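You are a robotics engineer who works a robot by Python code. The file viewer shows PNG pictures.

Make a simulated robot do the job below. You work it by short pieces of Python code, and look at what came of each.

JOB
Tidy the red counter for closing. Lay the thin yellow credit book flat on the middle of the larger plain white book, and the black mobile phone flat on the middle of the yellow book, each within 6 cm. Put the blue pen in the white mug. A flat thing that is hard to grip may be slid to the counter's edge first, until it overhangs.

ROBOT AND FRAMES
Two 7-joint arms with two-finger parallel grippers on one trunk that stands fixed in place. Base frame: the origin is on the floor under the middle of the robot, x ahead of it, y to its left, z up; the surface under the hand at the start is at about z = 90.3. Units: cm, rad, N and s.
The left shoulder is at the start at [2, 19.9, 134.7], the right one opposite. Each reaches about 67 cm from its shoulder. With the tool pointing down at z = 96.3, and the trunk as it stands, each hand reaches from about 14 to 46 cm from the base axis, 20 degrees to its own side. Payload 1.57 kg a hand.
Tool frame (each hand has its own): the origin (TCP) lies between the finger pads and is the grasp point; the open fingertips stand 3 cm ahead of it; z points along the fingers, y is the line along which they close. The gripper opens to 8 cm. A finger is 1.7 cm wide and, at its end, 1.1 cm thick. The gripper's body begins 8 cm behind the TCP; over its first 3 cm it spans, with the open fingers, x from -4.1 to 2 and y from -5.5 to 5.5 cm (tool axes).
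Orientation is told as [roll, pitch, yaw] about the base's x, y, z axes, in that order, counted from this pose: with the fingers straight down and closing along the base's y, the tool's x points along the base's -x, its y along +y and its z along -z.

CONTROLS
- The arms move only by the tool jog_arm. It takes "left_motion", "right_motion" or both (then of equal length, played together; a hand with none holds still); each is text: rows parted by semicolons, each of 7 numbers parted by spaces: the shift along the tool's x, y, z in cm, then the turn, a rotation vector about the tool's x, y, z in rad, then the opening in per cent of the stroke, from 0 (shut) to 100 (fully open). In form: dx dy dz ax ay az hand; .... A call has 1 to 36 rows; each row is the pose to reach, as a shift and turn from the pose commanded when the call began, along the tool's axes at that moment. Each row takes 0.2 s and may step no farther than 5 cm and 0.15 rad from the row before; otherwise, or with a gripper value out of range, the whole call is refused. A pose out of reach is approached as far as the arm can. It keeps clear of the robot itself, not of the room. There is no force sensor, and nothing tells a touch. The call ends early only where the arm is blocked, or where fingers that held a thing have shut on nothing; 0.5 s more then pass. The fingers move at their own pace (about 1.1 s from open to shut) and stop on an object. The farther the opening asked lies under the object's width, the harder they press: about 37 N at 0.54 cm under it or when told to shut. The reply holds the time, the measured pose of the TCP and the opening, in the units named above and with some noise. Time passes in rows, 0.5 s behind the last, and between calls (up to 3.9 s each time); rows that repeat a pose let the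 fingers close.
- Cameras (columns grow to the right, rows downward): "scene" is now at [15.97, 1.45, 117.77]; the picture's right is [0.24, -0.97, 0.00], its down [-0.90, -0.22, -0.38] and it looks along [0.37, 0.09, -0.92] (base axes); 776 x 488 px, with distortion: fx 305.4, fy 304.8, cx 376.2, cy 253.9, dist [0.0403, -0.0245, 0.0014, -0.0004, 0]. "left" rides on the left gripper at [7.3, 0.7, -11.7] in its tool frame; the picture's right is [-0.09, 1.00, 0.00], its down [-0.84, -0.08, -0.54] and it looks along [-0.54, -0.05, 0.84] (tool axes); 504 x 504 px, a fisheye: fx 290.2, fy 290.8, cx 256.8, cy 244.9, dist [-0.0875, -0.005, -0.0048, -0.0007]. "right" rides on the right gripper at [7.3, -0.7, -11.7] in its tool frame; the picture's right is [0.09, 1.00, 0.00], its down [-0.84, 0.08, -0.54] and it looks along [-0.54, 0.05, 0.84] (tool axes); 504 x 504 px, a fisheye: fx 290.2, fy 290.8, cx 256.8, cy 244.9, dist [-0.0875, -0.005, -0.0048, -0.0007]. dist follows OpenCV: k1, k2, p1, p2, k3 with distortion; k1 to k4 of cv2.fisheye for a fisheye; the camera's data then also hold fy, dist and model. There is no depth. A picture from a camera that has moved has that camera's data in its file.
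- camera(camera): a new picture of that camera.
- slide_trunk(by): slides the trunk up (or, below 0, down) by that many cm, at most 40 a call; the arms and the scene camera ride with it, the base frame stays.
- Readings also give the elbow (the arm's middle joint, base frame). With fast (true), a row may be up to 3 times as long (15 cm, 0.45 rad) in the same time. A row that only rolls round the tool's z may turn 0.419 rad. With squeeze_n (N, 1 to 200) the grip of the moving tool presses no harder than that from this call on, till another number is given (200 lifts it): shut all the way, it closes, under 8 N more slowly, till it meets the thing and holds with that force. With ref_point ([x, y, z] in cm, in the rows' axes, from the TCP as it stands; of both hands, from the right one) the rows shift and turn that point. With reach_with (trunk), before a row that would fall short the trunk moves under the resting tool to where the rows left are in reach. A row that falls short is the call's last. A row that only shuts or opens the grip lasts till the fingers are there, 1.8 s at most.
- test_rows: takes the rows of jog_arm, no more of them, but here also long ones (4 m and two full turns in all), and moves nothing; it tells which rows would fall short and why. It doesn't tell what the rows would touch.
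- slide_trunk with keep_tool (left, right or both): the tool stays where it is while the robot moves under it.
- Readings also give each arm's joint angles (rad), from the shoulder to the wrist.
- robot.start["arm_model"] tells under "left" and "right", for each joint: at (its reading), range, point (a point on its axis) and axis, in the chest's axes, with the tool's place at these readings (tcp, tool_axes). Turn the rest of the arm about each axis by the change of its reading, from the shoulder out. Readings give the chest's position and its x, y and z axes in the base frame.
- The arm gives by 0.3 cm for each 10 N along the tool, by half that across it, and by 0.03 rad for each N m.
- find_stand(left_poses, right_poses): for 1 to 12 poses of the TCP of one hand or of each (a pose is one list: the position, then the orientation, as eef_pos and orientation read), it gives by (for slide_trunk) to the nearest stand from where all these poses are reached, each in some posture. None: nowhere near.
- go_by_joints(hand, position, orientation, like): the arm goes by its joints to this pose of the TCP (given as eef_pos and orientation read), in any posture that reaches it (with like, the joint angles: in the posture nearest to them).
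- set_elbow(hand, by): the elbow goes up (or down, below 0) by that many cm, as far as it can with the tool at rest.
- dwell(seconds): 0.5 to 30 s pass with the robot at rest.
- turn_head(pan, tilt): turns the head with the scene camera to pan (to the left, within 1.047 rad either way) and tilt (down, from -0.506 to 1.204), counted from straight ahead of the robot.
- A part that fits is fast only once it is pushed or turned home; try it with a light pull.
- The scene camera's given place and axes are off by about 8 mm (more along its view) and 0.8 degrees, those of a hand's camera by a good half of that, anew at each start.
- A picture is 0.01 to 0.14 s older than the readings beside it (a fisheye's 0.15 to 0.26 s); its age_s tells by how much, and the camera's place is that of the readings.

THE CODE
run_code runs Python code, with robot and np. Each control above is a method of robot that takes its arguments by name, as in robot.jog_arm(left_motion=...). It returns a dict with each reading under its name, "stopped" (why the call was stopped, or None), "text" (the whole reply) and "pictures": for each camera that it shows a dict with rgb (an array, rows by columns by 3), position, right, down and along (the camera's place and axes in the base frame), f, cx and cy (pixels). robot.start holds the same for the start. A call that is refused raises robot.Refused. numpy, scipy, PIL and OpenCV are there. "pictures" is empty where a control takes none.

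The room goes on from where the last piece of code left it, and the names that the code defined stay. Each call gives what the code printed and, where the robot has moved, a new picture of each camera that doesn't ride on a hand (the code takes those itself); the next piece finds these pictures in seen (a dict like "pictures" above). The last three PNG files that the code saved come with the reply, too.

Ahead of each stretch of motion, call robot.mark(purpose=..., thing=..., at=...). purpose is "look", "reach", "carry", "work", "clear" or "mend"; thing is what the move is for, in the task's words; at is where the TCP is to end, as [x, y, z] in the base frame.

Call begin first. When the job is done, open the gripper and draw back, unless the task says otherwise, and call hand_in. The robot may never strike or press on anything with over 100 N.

Request:
begin()

```text
The code runs in /workdir/runs/start0.
time_s: 0.0
left_eef_pos: [34.58, 29.94, 121.46]
left_orientation: [0.0, -0.001, 0.0]
left_width: 8.0
left_joint angles: [1.374, 1.012, -0.969, 1.651, 1.494, -2.011, 0.59]
left_elbow: [16.5, 39.07, 133.21]
right_eef_pos: [34.38, -5.94, 120.06]
right_orientation: [0.001, 0.001, -0.001]
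right_width: 7.98
right_joint angles: [1.517, 0.325, -1.243, 1.602, 1.527, -1.883, 1.262]
right_elbow: [25.23, -25.01, 134.22]
trunk travel left (down, up): [-72.2, 51.8]
chest position: [-0.06, -0.04, 134.68]
chest axes: [[1.0, 0.0, 0.0], [0.0, 1.0, 0.0], [0.0, 0.0, 1.0]]
head pan, tilt: [0.239, 1.178]
at 0 s; pictures: scene
```

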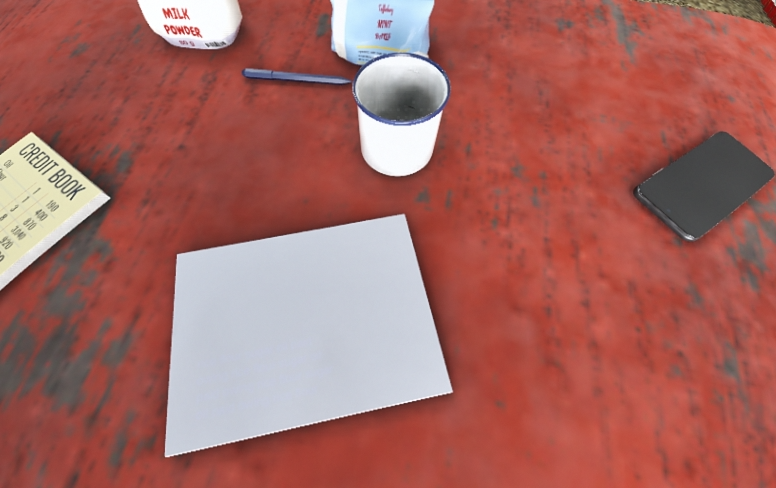

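```python
from PIL import Image
import cv2, json
s=robot.start
print(s.keys())
print(s['arm_model'])
for k,v in s['pictures'].items():
    print(k,{a:b for a,b in v.items() if a!='rgb'})
pics={}
for c in ['left','right']:
    r=robot.camera(camera=c)
    p=r['pictures'][c]; pics[c+'0']=p
    print({a:b for a,b in p.items() if a!='rgb'})
    Image.fromarray(p['rgb']).resize((1008,1008),Image.LANCZOS).save(c+'0.png')
pics['s0']=s['pictures']['scene']
print(r['text'])
```

```text
dict_keys(['stopped', 'text', 'time_s', 'left_eef_pos', 'left_orientation', 'left_width', 'left_joint angles', 'left_elbow', 'right_eef_pos', 'right_orientation', 'right_width', 'right_joint angles', 'right_elbow', 'trunk travel left (down, up)', 'chest position', 'chest axes', 'head pan, tilt', 'pictures', 'arm_model'])
{'left': {'at': [1.3734, 1.01264, -0.96883, 1.65056, 1.49348, -2.0101, 0.58922], 'range': [[-1.15192, 2.96706], [-0.40143, 2.56563], [-2.56563, 2.56563], [0.03491, 2.51327], [-2.86234, 2.86234], [-2.00713, 2.00713], [-3.00197, 3.00197]], 'point': [[2.0, 13.78, 0.0], [2.0, 19.89, 0.0], [5.73, 25.98, -0.75], [16.51, 39.04, -1.39], [23.35, 37.61, 1.43], [34.65, 30.06, 7.82], [34.65, 30.06, 2.32]], 'axis': [[0.0, -1.0, 0.0], [0.196, 0.0, 0.9806], [-0.5194, -0.8482, 0.1038], [0.3094, -0.2999, -0.9024], [-0.7526, 0.5028, -0.4252], [-0.5556, -0.8315, 0.0002], [0.0002, 0.0001, 1.0]], 'slides': [False, False, False, False, False, False, False], 'tcp': [34.65, 30.06, -13.18], 'tool_axes': [[-1.0, -0.0001, 0.0002], [-0.0001, 1.0, -0.0001], [-0.0002, -0.0001, -1.0]]}, 'right': {'at': [1.51634, 0.32481, -1.2425, 1.60291, 1.52681, -1.88304, 1.26187], 'range': [[-1.15192, 2.96706], [-0.40143, 2.56563], [-2.56563, 2.56563], [0.03491, 2.51327], [-2.86234, 2.86234], [-2.00713, 2.00713], [-3.00197,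 3.00197]], 'point': [[2.0, -13.78, 0.0], [2.0, -19.89, 0.0], [8.79, -22.18, -0.37], [25.47, -25.18, -0.43], [30.02, -19.53, 1.63], [34.35, -5.91, 6.24], [34.35, -5.92, 0.74]], 'axis': [[0.0, -1.0, 0.0], [-0.0544, 0.0, -0.9985], [0.9463, -0.3192, -0.0515], [-0.0513, -0.3056, 0.9508], [0.2886, 0.9069, 0.3071], [0.9529, -0.3033, 0.0001], [0.0001, -0.0002, -1.0]], 'slides': [False, False, False, False, False, False, False], 'tcp': [34.35, -5.92, -14.76], 'tool_axes': [[-1.0, -0.0007, -0.0001], [-0.0007, 1.0, -0.0002], [0.0001, -0.0002, -1.0]]}}
scene {'position': array([ 15.97,   1.45, 117.77]), 'right': array([ 0.2363, -0.9717,  0.    ]), 'down': array([-0.8974, -0.2182, -0.3834]), 'along': array([ 0.3725,  0.0906, -0.9236]), 'f': 305.4, 'cx': 376.2, 'cy': 253.9, 'fy': 304.8, 'dist': array([ 0.0403, -0.0245,  0.0014, -0.0004,  0.    ]), 'model': 'radial', 'age_s': 0.028}
right {'position': array([ 27.04,  -6.42, 131.62]), 'right': array([-0.0932,  0.9957, -0.0012]), 'down': array([0.8361, 0.0789, 0.5428]), 'along': array([ 0.5405,  0.0497, -0.8399]), 'f': 290.2, 'cx': 256.8, 'cy': 244.9, 'fy': 290.8, 'dist': array([-0.0875, -0.005 , -0.0048, -0.0007]), 'model': 'fisheye', 'age_s': 0.212}
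left {'position': array([ 27.43,  30.74, 133.11]), 'right': array([ 0.0934,  0.9957, -0.    ]), 'down': array([ 0.8364, -0.0785,  0.5425]), 'along': array([ 0.54  , -0.0507, -0.8401]), 'f': 290.2, 'cx': 256.8, 'cy': 244.9, 'fy': 290.8, 'dist': array([-0.0875, -0.005 , -0.0048, -0.0007]), 'model': 'fisheye', 'age_s': 0.213}
{'position': array([ 27.43,  30.74, 133.11]), 'right': array([ 0.0934,  0.9957, -0.    ]), 'down': array([ 0.8364, -0.0785,  0.5425]), 'along': array([ 0.54  , -0.0507, -0.8401]), 'f': 290.2, 'cx': 256.8, 'cy': 244.9, 'fy': 290.8, 'dist': array([-0.0875, -0.005 , -0.0048, -0.0007]), 'model': 'fisheye', 'age_s': 0.213}
{'position': array([ 27.04,  -6.42, 131.62]), 'right': array([-0.0932,  0.9957, -0.0012]), 'down': array([0.8361, 0.0789, 0.5428]), 'along': array([ 0.5405,  0.0497, -0.8399]), 'f': 290.2, 'cx': 256.8, 'cy': 244.9, 'fy': 290.8, 'dist': array([-0.0875, -0.005 , -0.0048, -0.0007]), 'model': 'fisheye', 'age_s': 0.212}
taken
at 0 s; pictures: left0.png, right0.png
```

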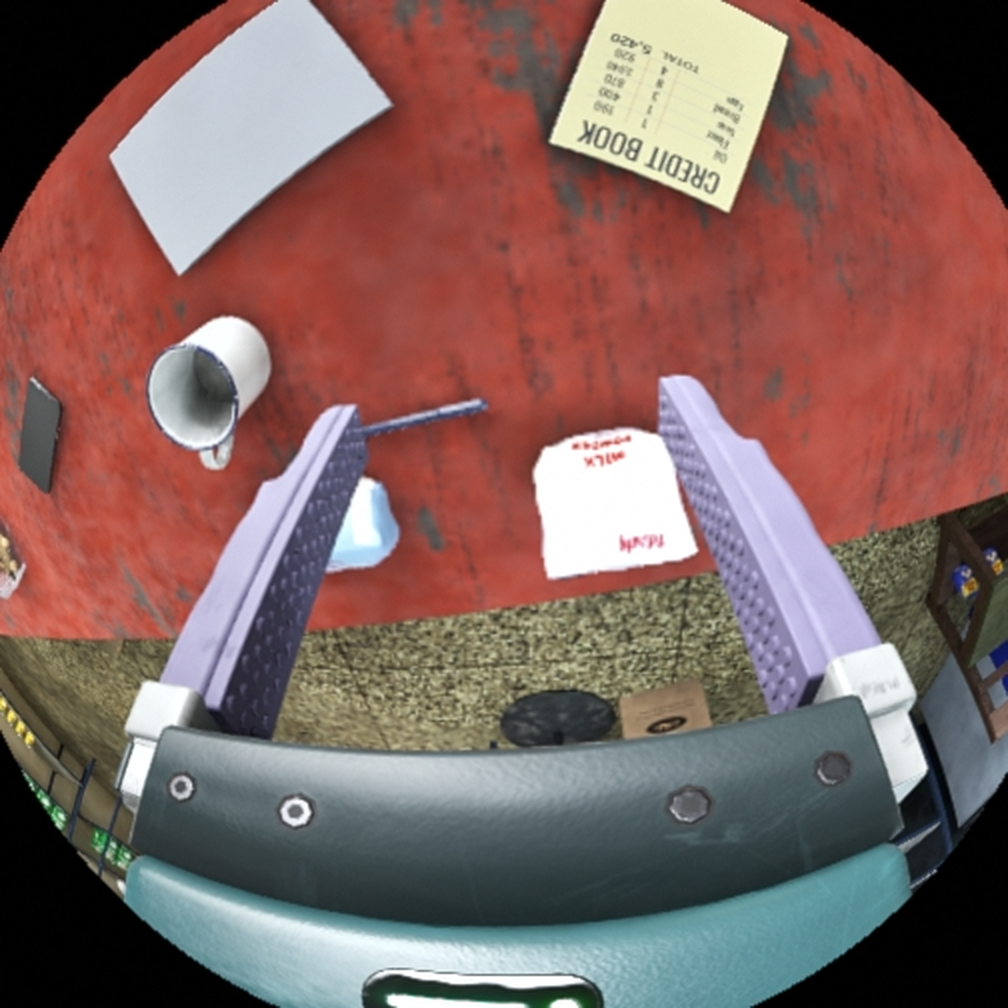

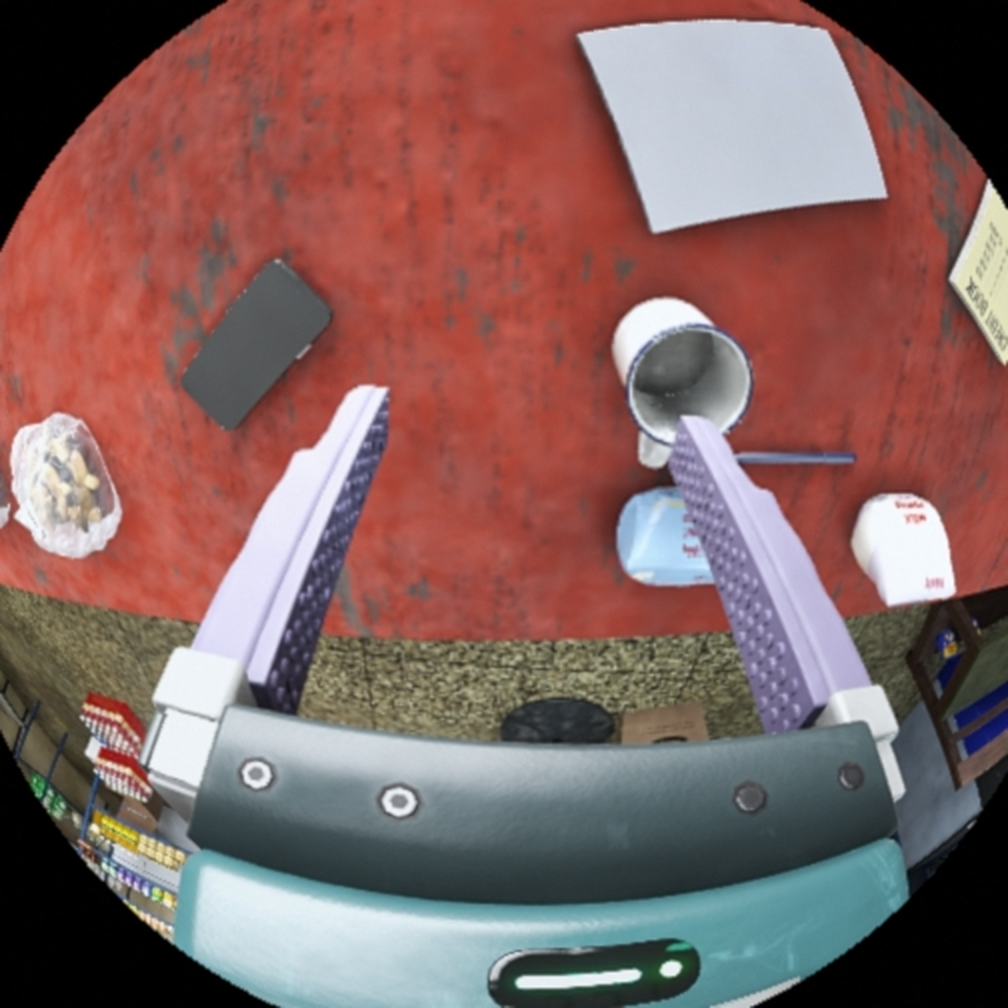

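```python
def K(p): return np.array([[p['f'],0,p['cx']],[0,p['fy'],p['cy']],[0,0,1.]])
def Rc(p): return np.array([p['right'],p['down'],p['along']])
def proj(p,P):
    P=np.atleast_2d(np.array(P,float)); q=(P-p['position'])@Rc(p).T
    d=p['dist']
    if p['model']=='fisheye':
        r=np.hypot(q[:,0],q[:,1])+1e-12; th=np.arctan2(r,q[:,2])
        td=th*(1+d[0]*th**2+d[1]*th**4+d[2]*th**6+d[3]*th**8)
        u=q[:,0]/r*td; v=q[:,1]/r*td
        bad=th>1.3
    else:
        x=q[:,0]/q[:,2]; y=q[:,1]/q[:,2]; r2=x*x+y*y
        k=1+d[0]*r2+d[1]*r2**2+d[4]*r2**3
        u=x*k+2*d[2]*x*y+d[3]*(r2+2*x*x); v=y*k+d[2]*(r2+2*y*y)+2*d[3]*x*y
        bad=(q[:,2]<=0)|(r2>3.3)
    o=np.c_[u*p['f']+p['cx'],v*p['fy']+p['cy']]; o[bad]=-1000
    return o
def ray(p,uv):
    uv=np.array(uv,float).reshape(-1,1,2)
    if p['model']=='fisheye': n=cv2.fisheye.undistortPoints(uv,K(p),np.array(p['dist']))
    else: n=cv2.undistortPointsIter(uv,K(p),np.array(p['dist']),None,None,(3,200,1e-9))
    n=n.reshape(-1,2); d=np.c_[n,np.ones(len(n))]@Rc(p)
    return d/np.linalg.norm(d,axis=1)[:,None]
def onz(p,uv,z):
    d=ray(p,uv); t=(z-p['position'][2])/d[:,2]; return p['position']+d*t[:,None]
def tri(obs):
    A=np.zeros((3,3));b=np.zeros(3);L=[]
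    for p,uv in obs:
        d=ray(p,uv)[0];M=np.eye(3)-np.outer(d,d);A+=M;b+=M@p['position'];L.append((M,p['position']))
    X=np.linalg.solve(A,b); return X.round(2),[round(float(np.linalg.norm(M@(X-o))),2) for M,o in L]
def top(p,z,xr=(0,75),yr=(-60,60),s=10,grid=True):
    xs=np.arange(xr[1],xr[0],-1/s); ys=np.arange(yr[1],yr[0],-1/s)
    X,Y=np.meshgrid(xs,ys,indexing='ij')
    uv=proj(p,np.c_[X.ravel(),Y.ravel(),np.full(X.size,z)]).reshape(*X.shape,2).astype(np.float32)
    im=cv2.remap(p['rgb'],uv[...,0],uv[...,1],cv2.INTER_CUBIC)
    if grid:
      st=10 if s<15 else 5
      for x in range(int(np.ceil(xr[0]/st))*st,int(xr[1])+1,st):
        r=int((xr[1]-x)*s); cv2.line(im,(0,r),(im.shape[1],r),(0,255,255),1); cv2.putText(im,str(x),(2,r-2),0,.45,(0,255,255),1)
      for y in range(int(np.ceil(yr[0]/st))*st,int(yr[1])+1,st):
        c=int((yr[1]-y)*s); cv2.line(im,(c,0),(c,im.shape[0]),(0,255,255),1); cv2.putText(im,str(y),(c+2,12),0,.45,(0,255,255),1)
    return im
def save(im,n): Image.fromarray(im).save(n)
def crop(p,u0,v0,u1,v1,k,n):
    im=cv2.resize(p['rgb'][v0:v1,u0:u1],None,fx=k,fy=k,interpolation=cv2.INTER_CUBIC); save(im,n)
for k in ['s0','left0','right0']: save(top(pics[k],90.3),'top_'+k+'.png')
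print('white', tri([(pics['s0'],(404.5,214)),(pics['left0'],(89.5,137)),(pics['right0'],(326,116))]),
tri([(pics['s0'],(177,254)),(pics['left0'],(196,52)),(pics['right0'],(443.5,98.5))]),
tri([(pics['s0'],(452,392)),(pics['left0'],(55,78)),(pics['right0'],(288.5,17))]))
print('yellow', tri([(pics['s0'],(31,132)),(pics['left0'],(365,106))]),tri([(pics['s0'],(105,195)),(pics['left0'],(275.5,71)),(pics['right0'],(475,139))]))
print('pen', tri([(pics['s0'],(244,73)),(pics['left0'],(242.5,202)),(pics['right0'],(427,229))]))
```

```text
white (array([30.41,  2.9 , 92.75]), [0.64, 0.38, 0.39]) (array([21.64, 22.57, 92.06]), [1.11, 0.58, 0.73]) (array([16.16, -3.52, 93.23]), [0.69, 0.51, 0.21])
yellow (array([31.88, 46.77, 90.41]), [0.7, 0.7]) (array([26.12, 33.36, 91.15]), [1.02, 0.46, 0.68])
pen (array([46.33, 26.54, 91.27]), [0.88, 0.28, 0.75])
at 0 s; pictures: top_s0.png, top_left0.png, top_right0.png
```

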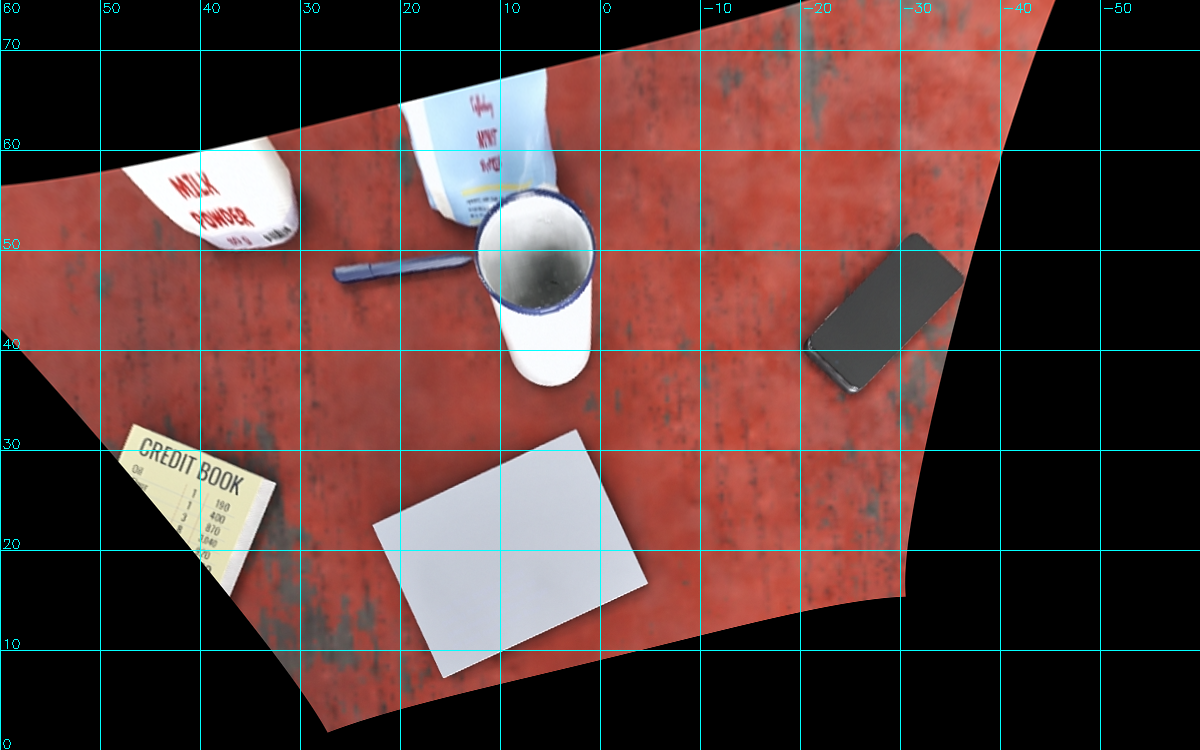

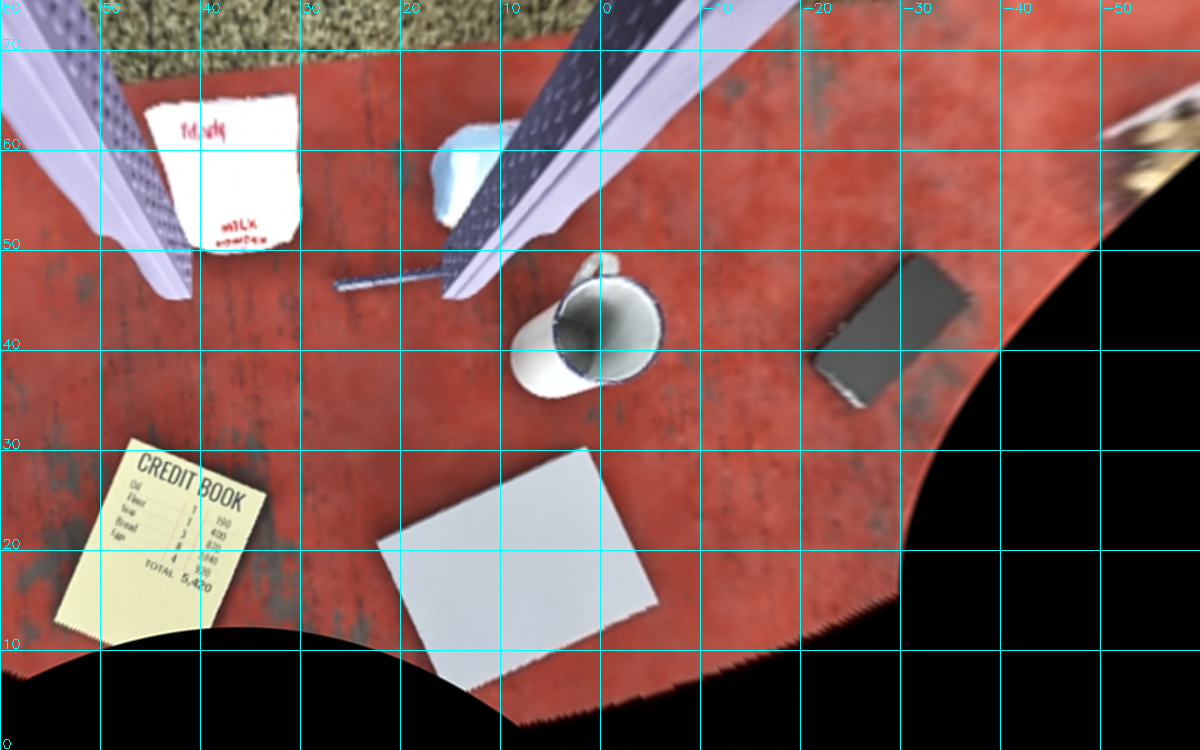

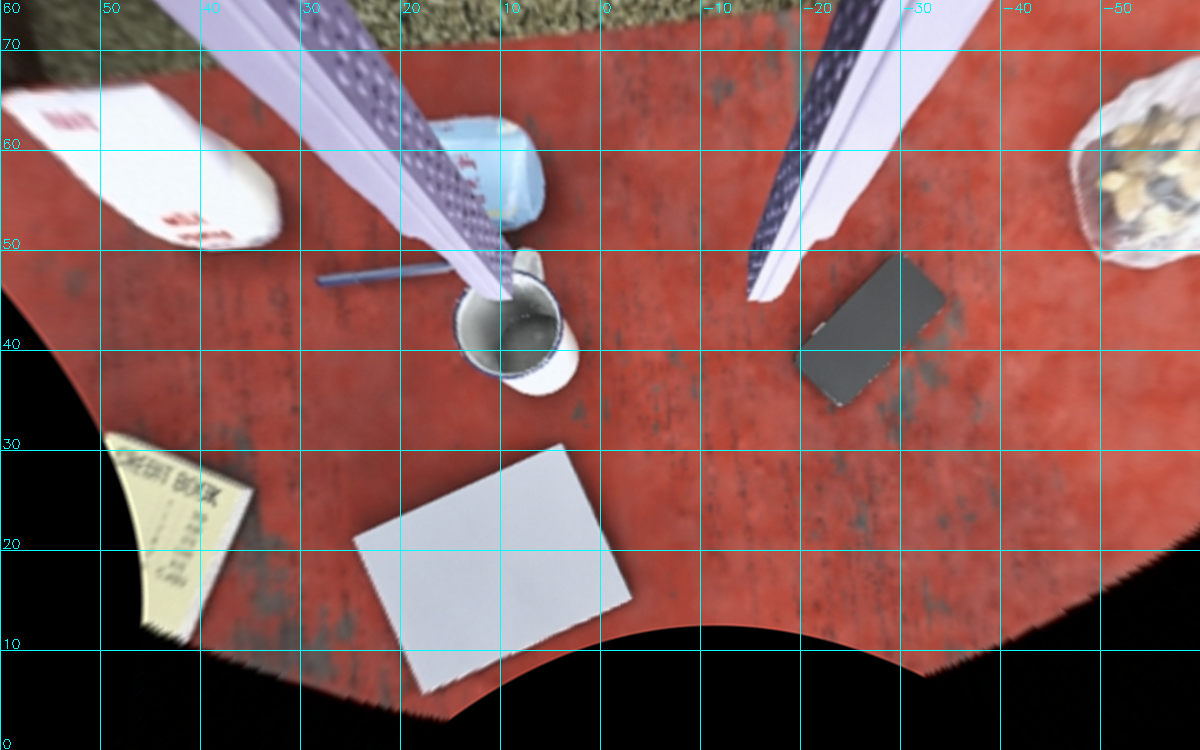

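```python
robot.mark(purpose="look",thing="yellow credit book and counter's edge",at=[34.58,29.94,121.46])
r=robot.turn_head(pan=1.047,tilt=1.1)
print(r['text'])
p=robot.camera(camera='scene')['pictures']['scene']; pics['s1']=p
print({a:b for a,b in p.items() if a!='rgb'})
save(top(p,90.3,xr=(-30,70),yr=(-30,90)),'t1.png')
```

```text
time_s: 1.5
left_eef_pos: [34.58, 29.94, 121.46]
left_orientation: [0.0, -0.001, 0.0]
left_width: 8.0
left_joint angles: [1.374, 1.012, -0.969, 1.651, 1.494, -2.011, 0.59]
left_elbow: [16.5, 39.07, 133.21]
right_eef_pos: [34.38, -5.94, 120.06]
right_orientation: [0.001, 0.001, -0.001]
right_width: 7.98
right_joint angles: [1.517, 0.325, -1.243, 1.602, 1.527, -1.883, 1.262]
right_elbow: [25.23, -25.01, 134.22]
trunk travel left (down, up): [-72.2, 51.8]
chest position: [-0.06, -0.04, 134.68]
chest axes: [[1.0, 0.0, 0.0], [0.0, 1.0, 0.0], [0.0, 0.0, 1.0]]
head pan, tilt: [1.045, 1.098]
{'position': array([ 13.39,   5.88, 118.28]), 'right': array([ 0.8652, -0.5015,  0.    ]), 'down': array([-0.4465, -0.7704, -0.4551]), 'along': array([ 0.2282,  0.3937, -0.8904]), 'f': 305.4, 'cx': 376.2, 'cy': 253.9, 'fy': 304.8, 'dist': array([ 0.0403, -0.0245,  0.0014, -0.0004,  0.    ]), 'model': 'radial', 'age_s': 0.04}
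at 2 s; pictures: scene, t1.png
```

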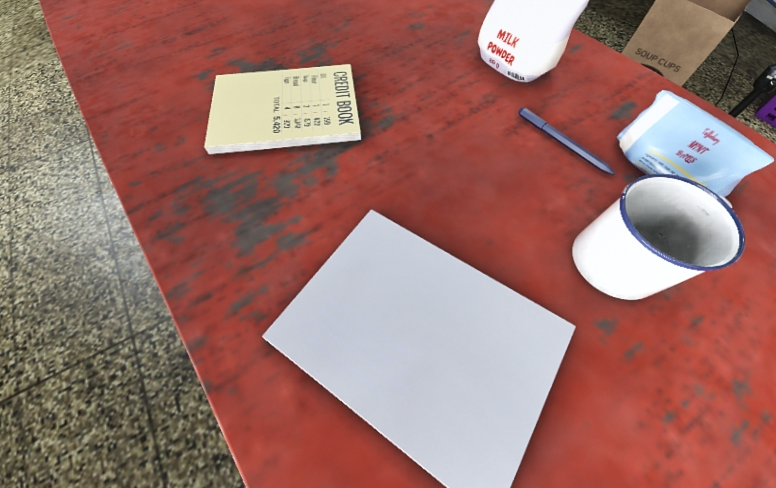

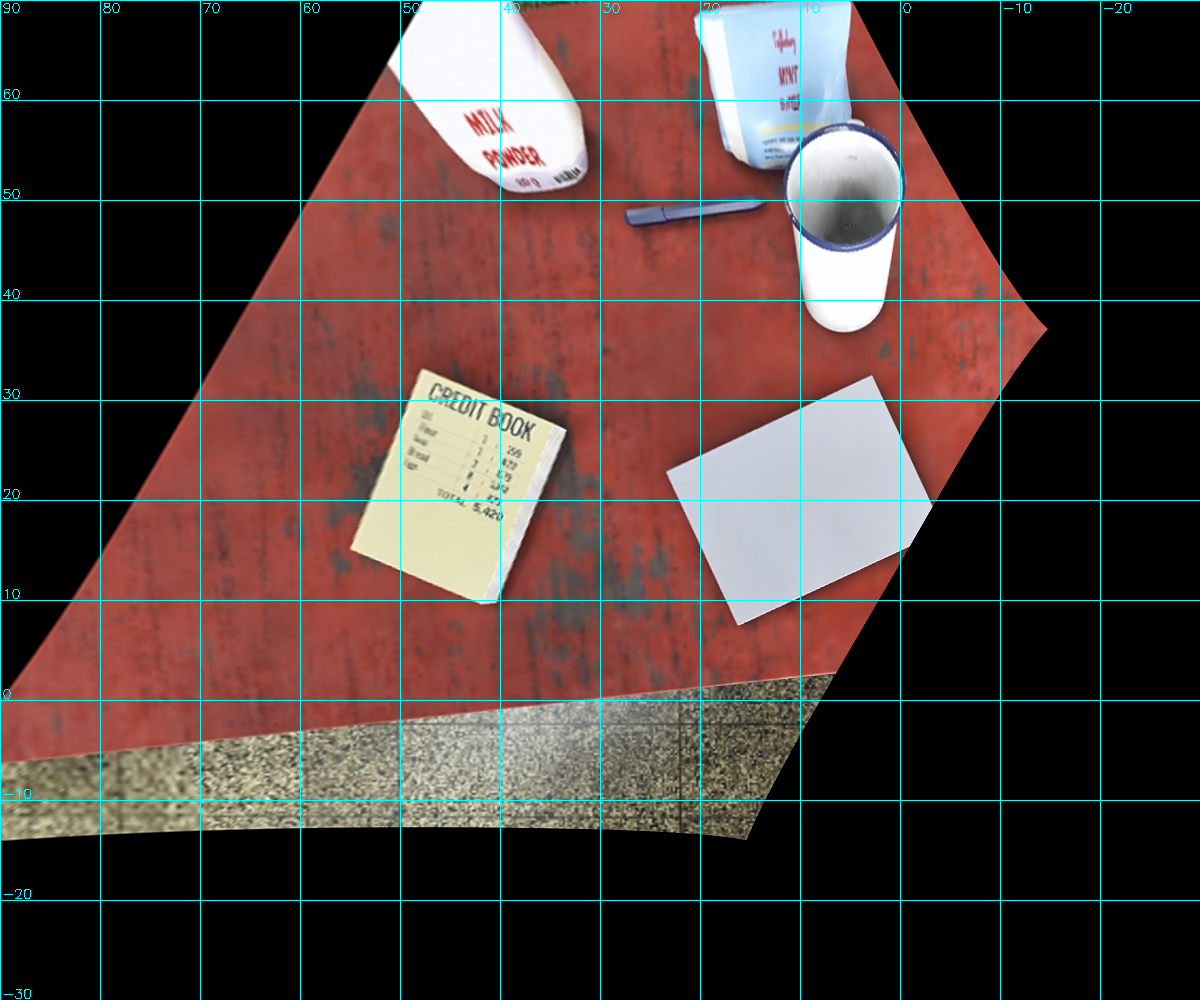

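```python
from scipy.spatial.transform import Rotation as Rot, Slerp
from scipy.optimize import least_squares
AM=robot.start['arm_model']
R0=np.diag([-1.,1,-1])
def rpy2R(o): return Rot.from_euler('xyz',o).as_matrix()@R0
def R2rpy(R): return Rot.from_matrix(R@R0.T).as_euler('xyz')
def fk(h,q,chest=(-0.06,-0.04,134.68)):
    m=AM[h]; R=np.eye(3); t=np.zeros(3); pts=[]
    for i in range(7):
        a=np.array(m['axis'][i]); a=a/np.linalg.norm(a); p=np.array(m['point'][i])
        pts.append(R@p+t+chest)
        Ri=Rot.from_rotvec(a*(q[i]-m['at'][i])).as_matrix()
        t=R@(p-Ri@p)+t; R=R@Ri
    return R@np.array(m['tcp'])+t+chest, R@np.array(m['tool_axes']).T, np.array(pts)
for q4 in [0.035,0.3,0.6,0.9]:
    P,R,pts=fk('left',[0,0,0,q4,0,0,0]); print(q4,P.round(1),R.round(2).tolist(),pts[[1,3,5]].round(1).tolist(),np.linalg.norm(pts[5]-pts[1]))
crop(pics['s1'],190,50,380,170,6,'c1.png')
crop(pics['left0'],260,0,410,120,7,'c2.png')
crop(pics['right0'],80,115,180,225,9,'c3.png')
```

```text
0.035 [ 3.5 19.9 67.6] [[-1.0, 0.0, 0.04], [0.0, 1.0, 0.0], [-0.04, 0.0, -1.0]] [[1.9, 19.8, 134.7], [4.6, 19.9, 110.8], [2.7, 19.8, 88.6]] 46.091662258851485
0.3 [14.8 19.9 68.8] [[-0.96, 0.0, 0.3], [0.0, 1.0, 0.0], [-0.3, 0.0, -0.96]] [[1.9, 19.8, 134.7], [4.6, 19.9, 110.8], [8.6, 19.8, 88.9]] 46.272362660839676
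0.6 [26.7 19.9 73.7] [[-0.83, 0.0, 0.56], [0.0, 1.0, -0.0], [-0.56, 0.0, -0.83]] [[1.9, 19.8, 134.7], [4.6, 19.9, 110.8], [14.9, 19.8, 91.1]] 45.49993010165829
0.9 [36.7 19.9 81.9] [[-0.62, 0.0, 0.78], [0.0, 1.0, -0.0], [-0.78, 0.0, -0.62]] [[1.9, 19.8, 134.7], [4.6, 19.9, 110.8], [20.2, 19.8, 95.0]] 43.707387748402155
at 2 s; pictures: c1.png, c2.png, c3.png
```

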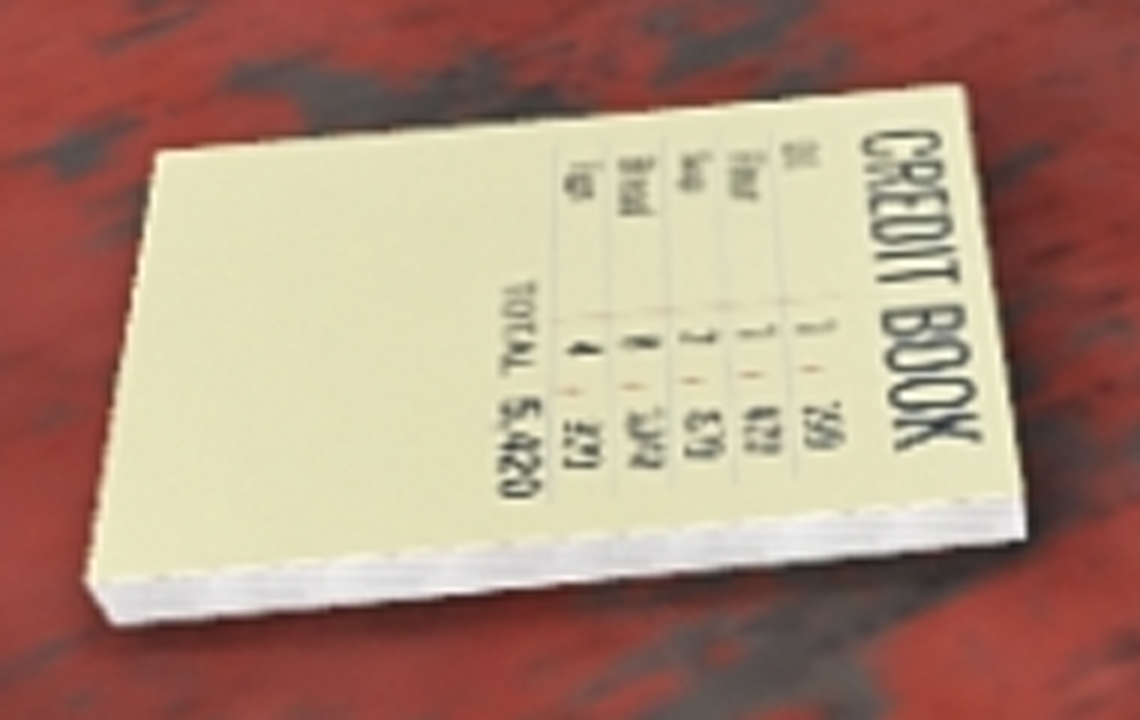

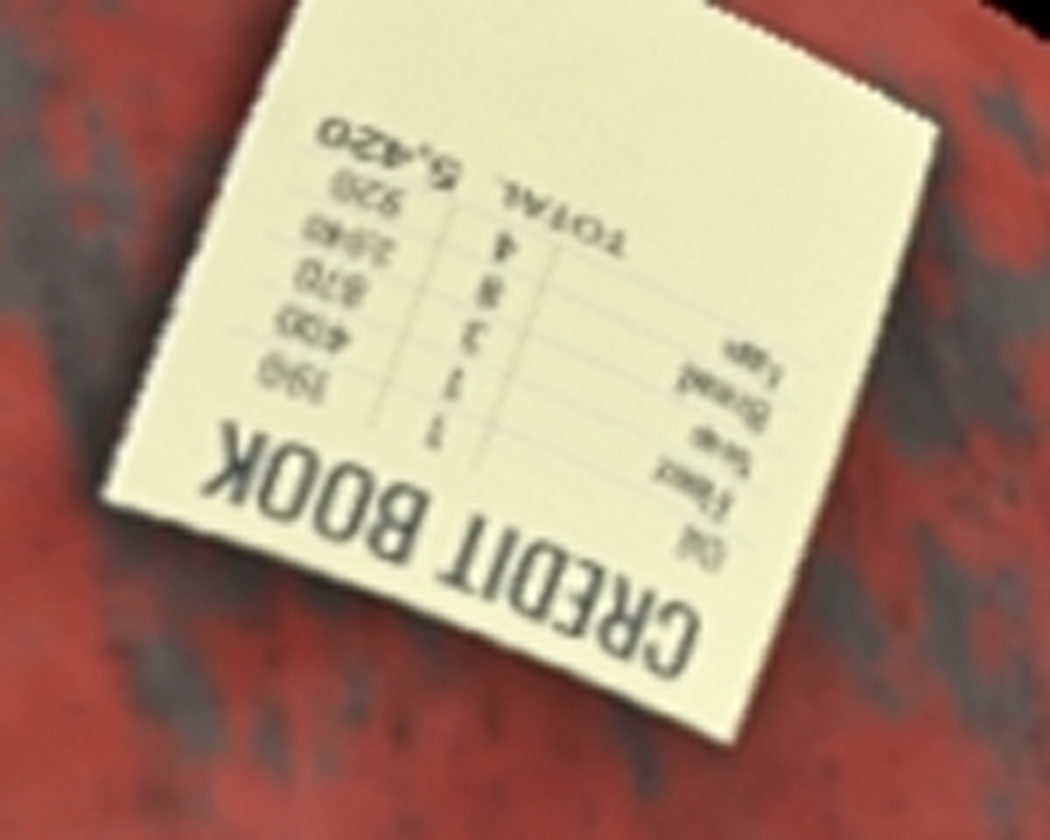

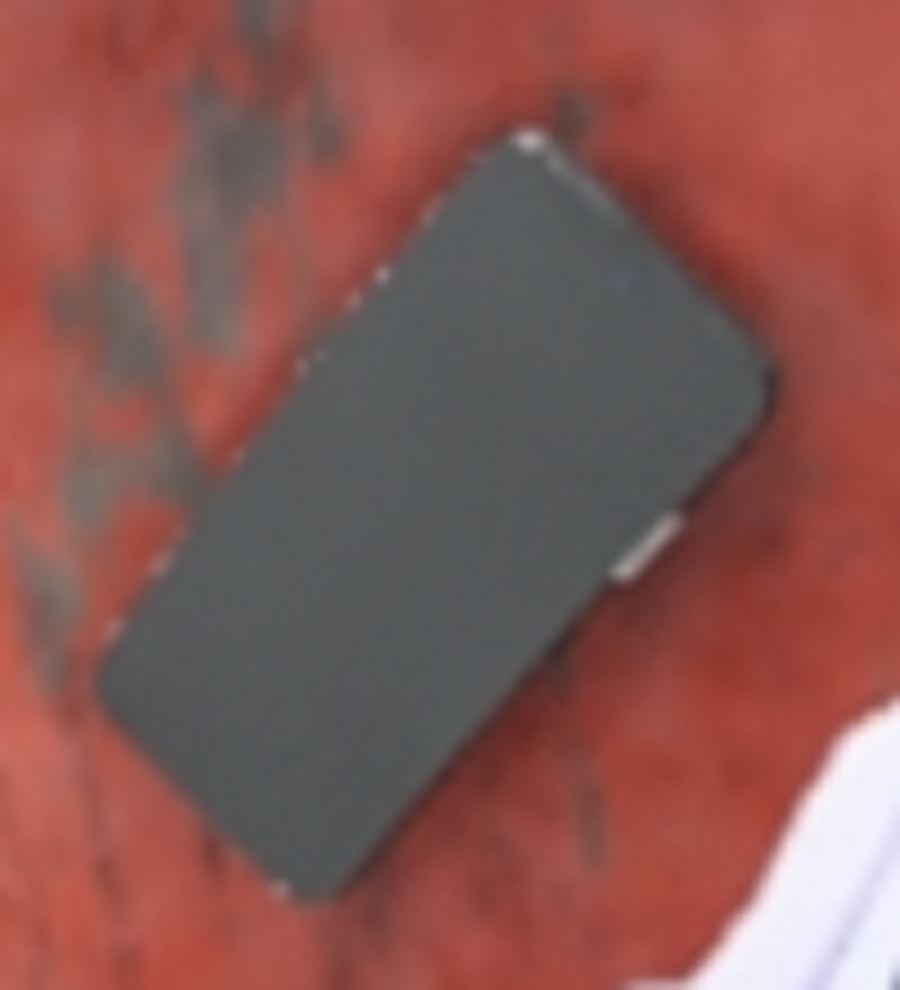

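```python
def camof(k): return 'scene' if k[0]=='s' else ('left' if k[0]=='l' else 'right')
CAL={c:np.zeros(6) for c in ['scene','left','right']}
def cor(k,cal=None):
    p=dict(pics[k]); e=(cal or CAL)[camof(k)]
    R=Rc(p).T; u,_,vt=np.linalg.svd(R); R=u@vt
    p['position']=p['position']+R@e[:3]; R=R@Rot.from_rotvec(e[3:]).as_matrix()
    p['right'],p['down'],p['along']=R.T; return p
XR=(-10,72);YR=(-55,80);S=5
def planeimg(k,z=90.3,S=S):
    im=top(cor(k),z,XR,YR,S,False).astype(np.float32)
    r,g,b=im[...,0],im[...,1],im[...,2]
    red=((r>1.35*g)&(r>70)).astype(np.uint8)
    ok=((r>=0.93*g)&(r>55)&(g<150)&(b<1.12*r)).astype(np.uint8)
    f=(r-g)/(r+g+10); f=cv2.GaussianBlur(f,(0,0),0.8)-cv2.GaussianBlur(f,(0,0),8)
    return f,ok,red
def match(k1,k2,h=16,w=14,thr=0.75):
    f1,o1,r1=planeimg(k1);f2,o2,r2=planeimg(k2);out=[];p1,p2=cor(k1),cor(k2)
    for i in range(h+w,f1.shape[0]-h-w,h):
      for j in range(h+w,f1.shape[1]-h-w,h):
        sl=np.s_[i-h-6:i+h+7,j-h-6:j+h+7]
        if o1[sl].mean()<.99 or o2[sl].mean()<.99 or r1[sl].mean()<.4 or r2[sl].mean()<.4: continue
        t=f1[i-h:i+h+1,j-h:j+h+1]
        if t.std()<0.012: continue
        c=cv2.matchTemplate(f2[i-h-w:i+h+w+1,j-h-w:j+h+w+1],t,cv2.TM_CCOEFF_NORMED)
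        _,m,_,(b,a)=cv2.minMaxLoc(c)
        if m<thr or a in(0,2*w) or b in (0,2*w): continue
        da=0.5*(c[a-1,b]-c[a+1,b])/(c[a-1,b]-2*m+c[a+1,b]); db=0.5*(c[a,b-1]-c[a,b+1])/(c[a,b-1]-2*m+c[a,b+1])
        P1=[XR[1]-i/S,YR[1]-j/S,90.3];P2=[XR[1]-(i+a+da-w)/S,YR[1]-(j+b+db-w)/S,90.3]
        out.append((proj(p1,P1)[0],proj(p2,P2)[0]))
    return np.array(out)
MT={}
import itertools
for a,b in itertools.combinations(['s0','s1','left0','right0'],2):
    MT[a,b]=match(a,b); print(a,b,len(MT[a,b]))
def ba(zs=0.15):
    def res(x):
        cal={c:x[6*i:6*i+6] for i,c in enumerate(['scene','left','right'])}; z=x[18]; o=[]
        for (a,b),m in MT.items():
            if len(m)==0: continue
            o.append(np.clip((proj(cor(b,cal),onz(cor(a,cal),m[:,0],z))-m[:,1]).ravel()/0.7,-60,60))
        o=[np.sign(v)*np.sqrt(2*(np.sqrt(1+v*v)-1)+1e-18) for v in o]
        o+= [cal['scene']/[.45,.45,.7,.008,.008,.008],cal['left']/[.25,.25,.35,.005,.005,.005],cal['right']/[.25,.25,.35,.005,.005,.005],[(z-90.3)/zs]]
        return np.concatenate(o)
    s=least_squares(res,np.r_[CAL['scene'],CAL['left'],CAL['right'],90.3],x_scale=[1,1,1,.02,.02,.02]*3+[1])
    for i,c in enumerate(['scene','left','right']): CAL[c]=s.x[6*i:6*i+6]; print(c,CAL[c].round(4))
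    sd=np.sqrt(np.diag(np.linalg.inv(s.jac.T@s.jac)))
    print('z',s.x[18],'rms',np.sqrt(np.mean(s.fun[:-19]**2)),'sd',sd.round(3)); return s.x[18]
ba()
s1=cor('s1');l0=cor('left0');r0=cor('right0');s0=cor('s0')
f=lambda u,v:((u+.5)/6-.5+190,(v+.5)/6-.5+50); g=lambda u,v:((u+.5)/7-.5+260,(v+.5)/7-.5)
print(tri([(s1,f(963,85)),(l0,g(733,745))]),tri([(s1,f(1020,494)),(l0,g(102,494))]),tri([(s1,f(157,153)),(l0,g(940,128))]))
print(onz(s1,[f(1027,539),f(113,627)],90.3))
for z in [91.3,91.5,91.7]: print(z,onz(s1,[f(1020,494),f(86,583)],z).round(2).tolist())
print('white', tri([(s0,(404.5,214)),(l0,(89.5,137)),(r0,(326,116))]),
tri([(s0,(177,254)),(l0,(196,52)),(r0,(443.5,98.5))]),
tri([(s0,(452,392)),(l0,(55,78)),(r0,(288.5,17))]),tri([(s0,(165,457)),(r0,(413.5,14.5))]))
print('edge',onz(s1,[(246,487),(160,289),(87,116),(40,2)],90.3))
crop(pics['left0'],120,160,400,280,4,'c1.png');crop(pics['right0'],120,160,400,280,4,'c2.png')
```

```text
s0 s1 45
s0 left0 117
s0 right0 90
s1 left0 54
s1 right0 32
left0 right0 93
scene [-0.3215  0.3254 -0.5103  0.0006 -0.0093  0.0048]
left [ 0.0293  0.1387  0.7203 -0.0051  0.0029  0.0012]
right [-0.6418  0.0223  0.3511 -0.0052  0.001  -0.0064]
z 90.4018726224233 rms 0.541909402957564 sd [0.038 0.073 0.117 0.001 0.001 0.003 0.144 0.156 0.14  0.001 0.002 0.002
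 0.085 0.153 0.119 0.002 0.002 0.002 0.138]
(array([31.84, 46.42, 91.49]), [0.0, 0.0]) (array([26.3 , 33.4 , 91.67]), [0.03, 0.03]) (array([14.3 , 53.8 , 91.47]), [0.02, 0.02])
[[26.44049496 33.56990691 90.3       ]
 [ 8.89174245 40.91166936 90.3       ]]
91.3 [[26.46, 33.8, 91.3], [8.91, 41.13, 91.3]]
91.5 [[26.36, 33.59, 91.5], [8.94, 40.87, 91.5]]
91.7 [[26.26, 33.38, 91.7], [8.97, 40.6, 91.7]]
white (array([30.98,  2.83, 91.44]), [0.04, 0.02, 0.03]) (array([21.81, 22.86, 91.42]), [0.07, 0.01, 0.07]) (array([16.12, -4.03, 91.32]), [0.09, 0.1, 0.07]) (array([ 7.07, 15.57, 92.14]), [0.12, 0.12])
edge [[ 1.80813711  6.35034171 90.3       ]
 [-0.28004181 25.63212993 90.3       ]
 [-3.24886723 56.18706351 90.3       ]
 [-8.1803557  97.5817947  90.3       ]]
at 2 s; pictures: c1.png, c2.png
```

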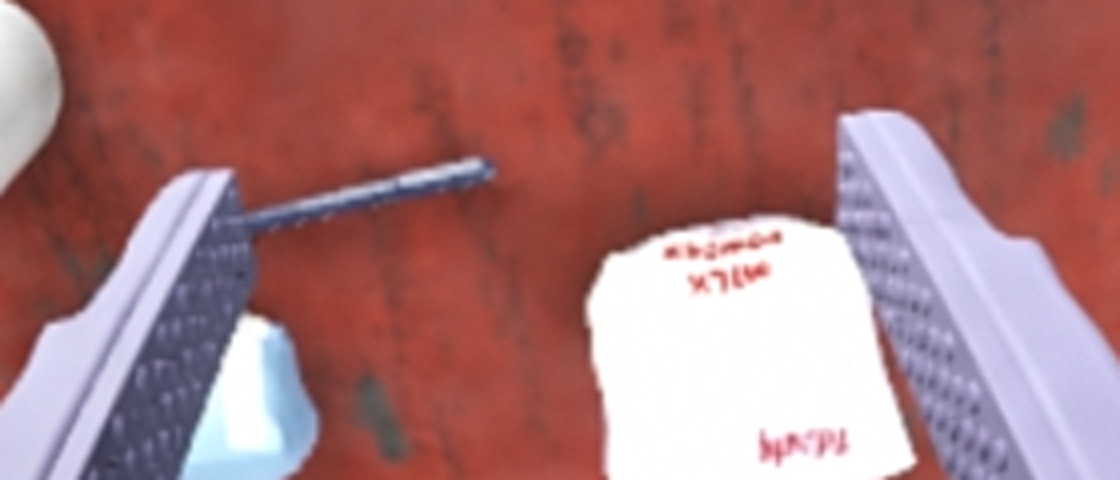

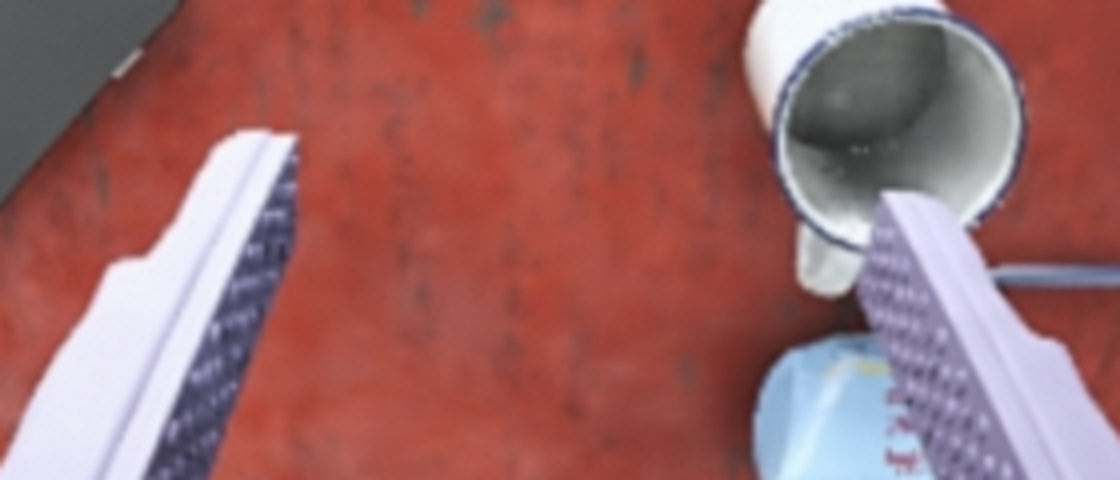

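```python
st=robot.start
TP={'left0':(np.array(st['left_eef_pos']),rpy2R(st['left_orientation'])),'right0':(np.array(st['right_eef_pos']),rpy2R(st['right_orientation']))}
for k in TP:
    P,R=TP[k]
    for nm,p in [('raw',pics[k]),('cal',cor(k))]:
        uv=proj(p,[P+R@np.array(t) for t in [(.85,-4,3),(-.85,-4,3),(.85,4,3),(-.85,4,3)]])
        print(k,nm,(((uv+.5)-[120,160])*4-.5).round(0).tolist())
def sideR(az,pitch,cam='L'):
    az=np.radians(az);pt=np.radians(pitch)
    z=np.array([np.cos(az)*np.cos(pt),np.sin(az)*np.cos(pt),-np.sin(pt)])
    x=np.array([-np.sin(az),np.cos(az),0])*(1 if cam=='L' else -1)
    return np.c_[x,np.cross(z,x),z]
for cam in 'LR':
  for P,az in [((-5,48,90.9),-20),((-5,42,90.9),0),((-5,35,90.9),0),((-4,28,90.9),0),((-5,42,90.9),20),((-5,35,90.9),20),((-5,42,90.9),40),((-5,35,90.9),40),((-5,42,90.9),60),((-4,30,90.9),-20),((-4,30,90.9),-45)]:
    try:
        r=robot.find_stand(left_poses=[list(P)+list(R2rpy(sideR(az,3,cam)))]); print(cam,P,az,r['text'])
    except robot.Refused as e: print(e)
```

```text
left0 raw [[255.0, 179.0], [278.0, 282.0], [820.0, 130.0], [819.0, 238.0]]
left0 cal [[237.0, 157.0], [261.0, 265.0], [826.0, 105.0], [825.0, 217.0]]
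right0 raw [[256.0, 143.0], [258.0, 249.0], [822.0, 191.0], [799.0, 294.0]]
right0 cal [[295.0, 128.0], [295.0, 238.0], [871.0, 184.0], [845.0, 288.0]]
L (-5, 48, 90.9) -20 by: None
L (-5, 42, 90.9) 0 by: -40.0
L (-5, 35, 90.9) 0 by: -40.0
L (-4, 28, 90.9) 0 by: -10.0
L (-5, 42, 90.9) 20 by: -30.0
L (-5, 35, 90.9) 20 by: -10.0
L (-5, 42, 90.9) 40 by: -10.0
L (-5, 35, 90.9) 40 by: -10.0
L (-5, 42, 90.9) 60 by: -10.0
L (-4, 30, 90.9) -20 by: -40.0
L (-4, 30, 90.9) -45 by: -20.0
R (-5, 48, 90.9) -20 by: None
R (-5, 42, 90.9) 0 by: -40.0
R (-5, 35, 90.9) 0 by: -40.0
R (-4, 28, 90.9) 0 by: -20.0
R (-5, 42, 90.9) 20 by: -30.0
R (-5, 35, 90.9) 20 by: -20.0
R (-5, 42, 90.9) 40 by: -10.0
R (-5, 35, 90.9) 40 by: -20.0
R (-5, 42, 90.9) 60 by: -10.0
R (-4, 30, 90.9) -20 by: -40.0
R (-4, 30, 90.9) -45 by: -20.0
at 2 s; pictures: scene
```

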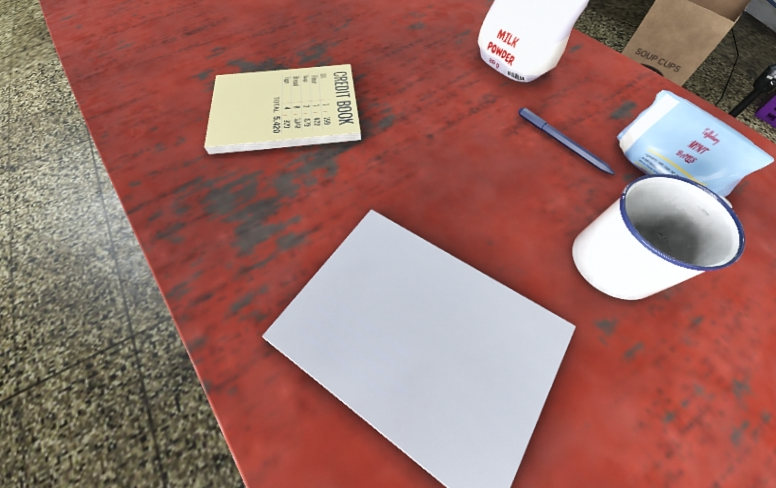

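```python
TIPS={'left0':[(235,168),(257,277),(838,114),(836,225)],'right0':[(299,134),(297,240),(882,191),(856,292)]}
TIPS={k:(np.array(v)+.5)/4-.5+[120,160] for k,v in TIPS.items()}
def ba(zs=0.15):
    def res(x):
        cal={c:x[6*i:6*i+6] for i,c in enumerate(['scene','left','right'])}; z=x[18]; o=[]
        for (a,b),m in MT.items():
            if len(m)==0: continue
            o.append(np.clip((proj(cor(b,cal),onz(cor(a,cal),m[:,0],z))-m[:,1]).ravel()/1.0,-60,60))
        o=[np.sign(v)*np.sqrt(2*(np.sqrt(1+v*v)-1)+1e-18) for v in o]
        for k in TIPS:
            P,R=TP[k]; w=x[19]
            o.append((proj(cor(k,cal),[P+R@np.array(t) for t in [(.85,-w,3),(-.85,-w,3),(.85,w,3),(-.85,w,3)]])-TIPS[k]).ravel()/0.7)
        o+= [cal['scene']/[.45,.45,.7,.008,.008,.008],cal['left']/[.25,.25,.4,.005,.005,.005],cal['right']/[.25,.25,.4,.005,.005,.005],[(z-90.3)/zs,(x[19]-4)/.04]]
        return np.concatenate(o)
    s=least_squares(res,np.r_[CAL['scene'],CAL['left'],CAL['right'],90.3,4],x_scale=[1,1,1,.02,.02,.02]*3+[1,1])
    for i,c in enumerate(['scene','left','right']): CAL[c]=s.x[6*i:6*i+6]; print(c,CAL[c].round(4))
    print('z,w',s.x[18:],'rms',np.sqrt(np.mean(s.fun[:-36]**2)),'tips',s.fun[-36:-20].round(1)); return s.x[18]
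ba()
def ik(h,P,R,q0,dz=0,wq=0.02):
    lo,hi=np.array(AM[h]['range']).T; ch=(-0.06,-0.04,134.68+dz); q0=np.clip(q0,lo+.021,hi-.021)
    def res(q):
        p,r,_=fk(h,q,ch); return np.r_[p-P,20*Rot.from_matrix(r@R.T).as_rotvec(),wq*(q-q0)]
    s=least_squares(res,q0,bounds=(lo+.02,hi-.02),max_nfev=60)
    return s.x,np.linalg.norm(s.fun[:6]),fk(h,s.x,ch)[2]
rng=np.random.default_rng(0)
def sols(h,P,R,dz,n=8):
    lo,hi=np.array(AM[h]['range']).T; o=[]
    for i in range(n):
        q,e,pts=ik(h,np.array(P,float),R,lo+(hi-lo)*rng.uniform(.1,.9,7),dz)
        o.append((e,q,pts))
    return sorted(o,key=lambda a:a[0])
for P,az,dz in [((-4,30,90.9),0,-8),((-5,35,90.9),20,-8),((-5,42,90.9),45,-6)]:
    print(P,az,dz)
    for e,q,pts in sols('left',P,sideR(az,3),dz)[:5]: print('  ',round(e,2),q.round(2),pts[3].round(1),pts[5].round(1))
def row(P0,R0_,P,R,g):
    return ' '.join('%.4f'%v for v in np.r_[R0_.T@(np.array(P)-P0),Rot.from_matrix(R0_.T@R).as_rotvec()])+' %.1f'%g
P0,Rl=TP['left0']
rows=[row(P0,Rl,(30,35,105),Rl,100),row(P0,Rl,(15,20,100),sideR(-80,20),100),row(P0,Rl,(10,5,100),sideR(-90,20),100),row(P0,Rl,(10,-5,100),sideR(-90,20),100)]
print(robot.test_rows(left_motion=';'.join(rows))['text'])
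```

```text
scene [-0.3234  0.3787 -0.3508 -0.0009 -0.0082  0.0064]
left [-3.40e-03 -2.08e-02  9.73e-01 -5.50e-03  9.00e-04  1.70e-03]
right [-0.7215 -0.0319  0.5308 -0.0027  0.0009 -0.0049]
z,w [90.23187734  4.02184111] rms 0.41779710419863403 tips [-0.2 -0.7  1.1 -0.8 -0.3 -0.6 -0.3  0.5 -1.2 -0.5 -0.4  1.2 -0.2 -0.7
 -0.4  0.6]
(-4, 30, 90.9) 0 -8
   0.0 [-0.74 -0.09  1.32  0.69 -0.99  1.99 -0.93] [-13.8  20.1 108.5] [-25.  30.  92.]
   0.0 [-0.86  0.5  -0.94  0.69  0.99  1.99 -1.66] [-13.7  29.5 111.2] [-25.  30.  92.]
   0.0 [-0.79 -0.08  1.17  0.69 -0.85  1.94 -0.97] [-14.4  20.4 109.1] [-25.  30.  92.]
   0.0 [-0.9  -0.01  0.79  0.69 -0.52  1.86 -1.08] [-15.6  21.5 110.3] [-25.  30.  92.]
   0.0 [-0.86  0.5  -0.94  0.69 -2.15 -1.99  1.48] [-13.7  29.5 111.2] [-25.  30.  92.]
(-5, 35, 90.9) 20 -8
   0.0 [-0.97 -0.03  0.6   0.79 -0.06  1.64 -1.11] [-16.6  20.6 111.4] [-24.7  27.8  92. ]
   0.0 [-0.53 -0.18  1.92  0.79 -1.23  1.95 -0.7 ] [-10.9  18.  106.4] [-24.7  27.8  92. ]
   0.0 [-0.5  -0.17  1.98  0.79  1.86 -1.97  2.45] [-10.5  18.2 106.2] [-24.7  27.8  92. ]
   0.96 [ 2.25  2.55  2.1   0.96  1.39  1.99 -1.68] [-13.6  31.4 112.4] [-24.2  28.   93.2]
   9.29 [-0.23 -0.31  2.37  1.59  1.68 -1.99 -2.98] [ -5.1  14.4 104.3] [-22.1  28.4 101.4]
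(-5, 42, 90.9) 45 -6
   0.0 [ 2.43  2.54  1.98  0.95 -1.18 -1.99  1.61] [-11.1  31.3 112. ] [-19.8  27.2  92. ]
   0.0 [-0.62 -0.28  1.38  0.95 -0.53  1.33 -0.82] [-11.4  15.7 109.1] [-19.8  27.2  92. ]
   0.0 [-0.71  0.6  -1.16  0.95 -1.18 -1.99  1.61] [-11.1  31.3 112. ] [-19.8  27.2  92. ]
   0.0 [-0.37 -0.26  1.94  0.95  2.11 -1.51  2.51] [ -7.6  16.1 106.9] [-19.8  27.2  92. ]
   0.0 [-0.72 -0.25  1.15  0.95  2.84 -1.29  2.22] [-12.9  16.2 110.1] [-19.8  27.2  92. ]
left hand would fall short: row 2 (row 2: joint 3 at its end (1 is at the shoulder); short by 10.3 cm and 1.414 rad; another posture of the arm reaches the last pose; with reach_with the robot looks for a place from which the rows are in reach)
at 2 s; pictures: scene
```

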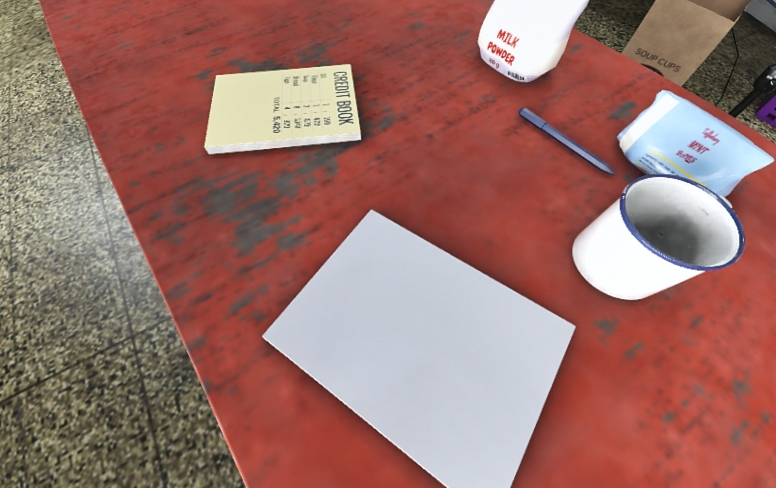

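```python
import time
def fs(P,R,h='left'):
    r=robot.find_stand(**{h+'_poses':[[float(v) for v in list(P)+list(R2rpy(R))]]}); return r['by']
t=time.time()
for z in [115,108,102,96,90,84]:
    o=[]
    for x in [-15,-10,-5,0,5,10,15,20]:
        o.append(fs((x,0,z),sideR(-90,max(0,min(50,(112-z)*2)),'R')))
    print(z,o,time.time()-t)
```

```text
115 [0.0, 0.0, 10.0, 10.0, 10.0, 10.0, 10.0, 10.0] 1.3367729187011719
108 [0.0, 0.0, 0.0, 0.0, 0.0, 0.0, 0.0, 0.0] 2.6442856788635254
102 [0.0, 0.0, 0.0, 0.0, 0.0, 0.0, 0.0, 0.0] 3.980205774307251
96 [0.0, 0.0, 0.0, 0.0, 0.0, 0.0, 0.0, 0.0] 5.304734468460083
90 [0.0, 0.0, 0.0, 0.0, 0.0, 0.0, 0.0, 0.0] 6.560513973236084
84 [-10.0, 0.0, 0.0, 0.0, 0.0, 0.0, -10.0, -10.0] 7.887636423110962
at 2 s; pictures: scene
```

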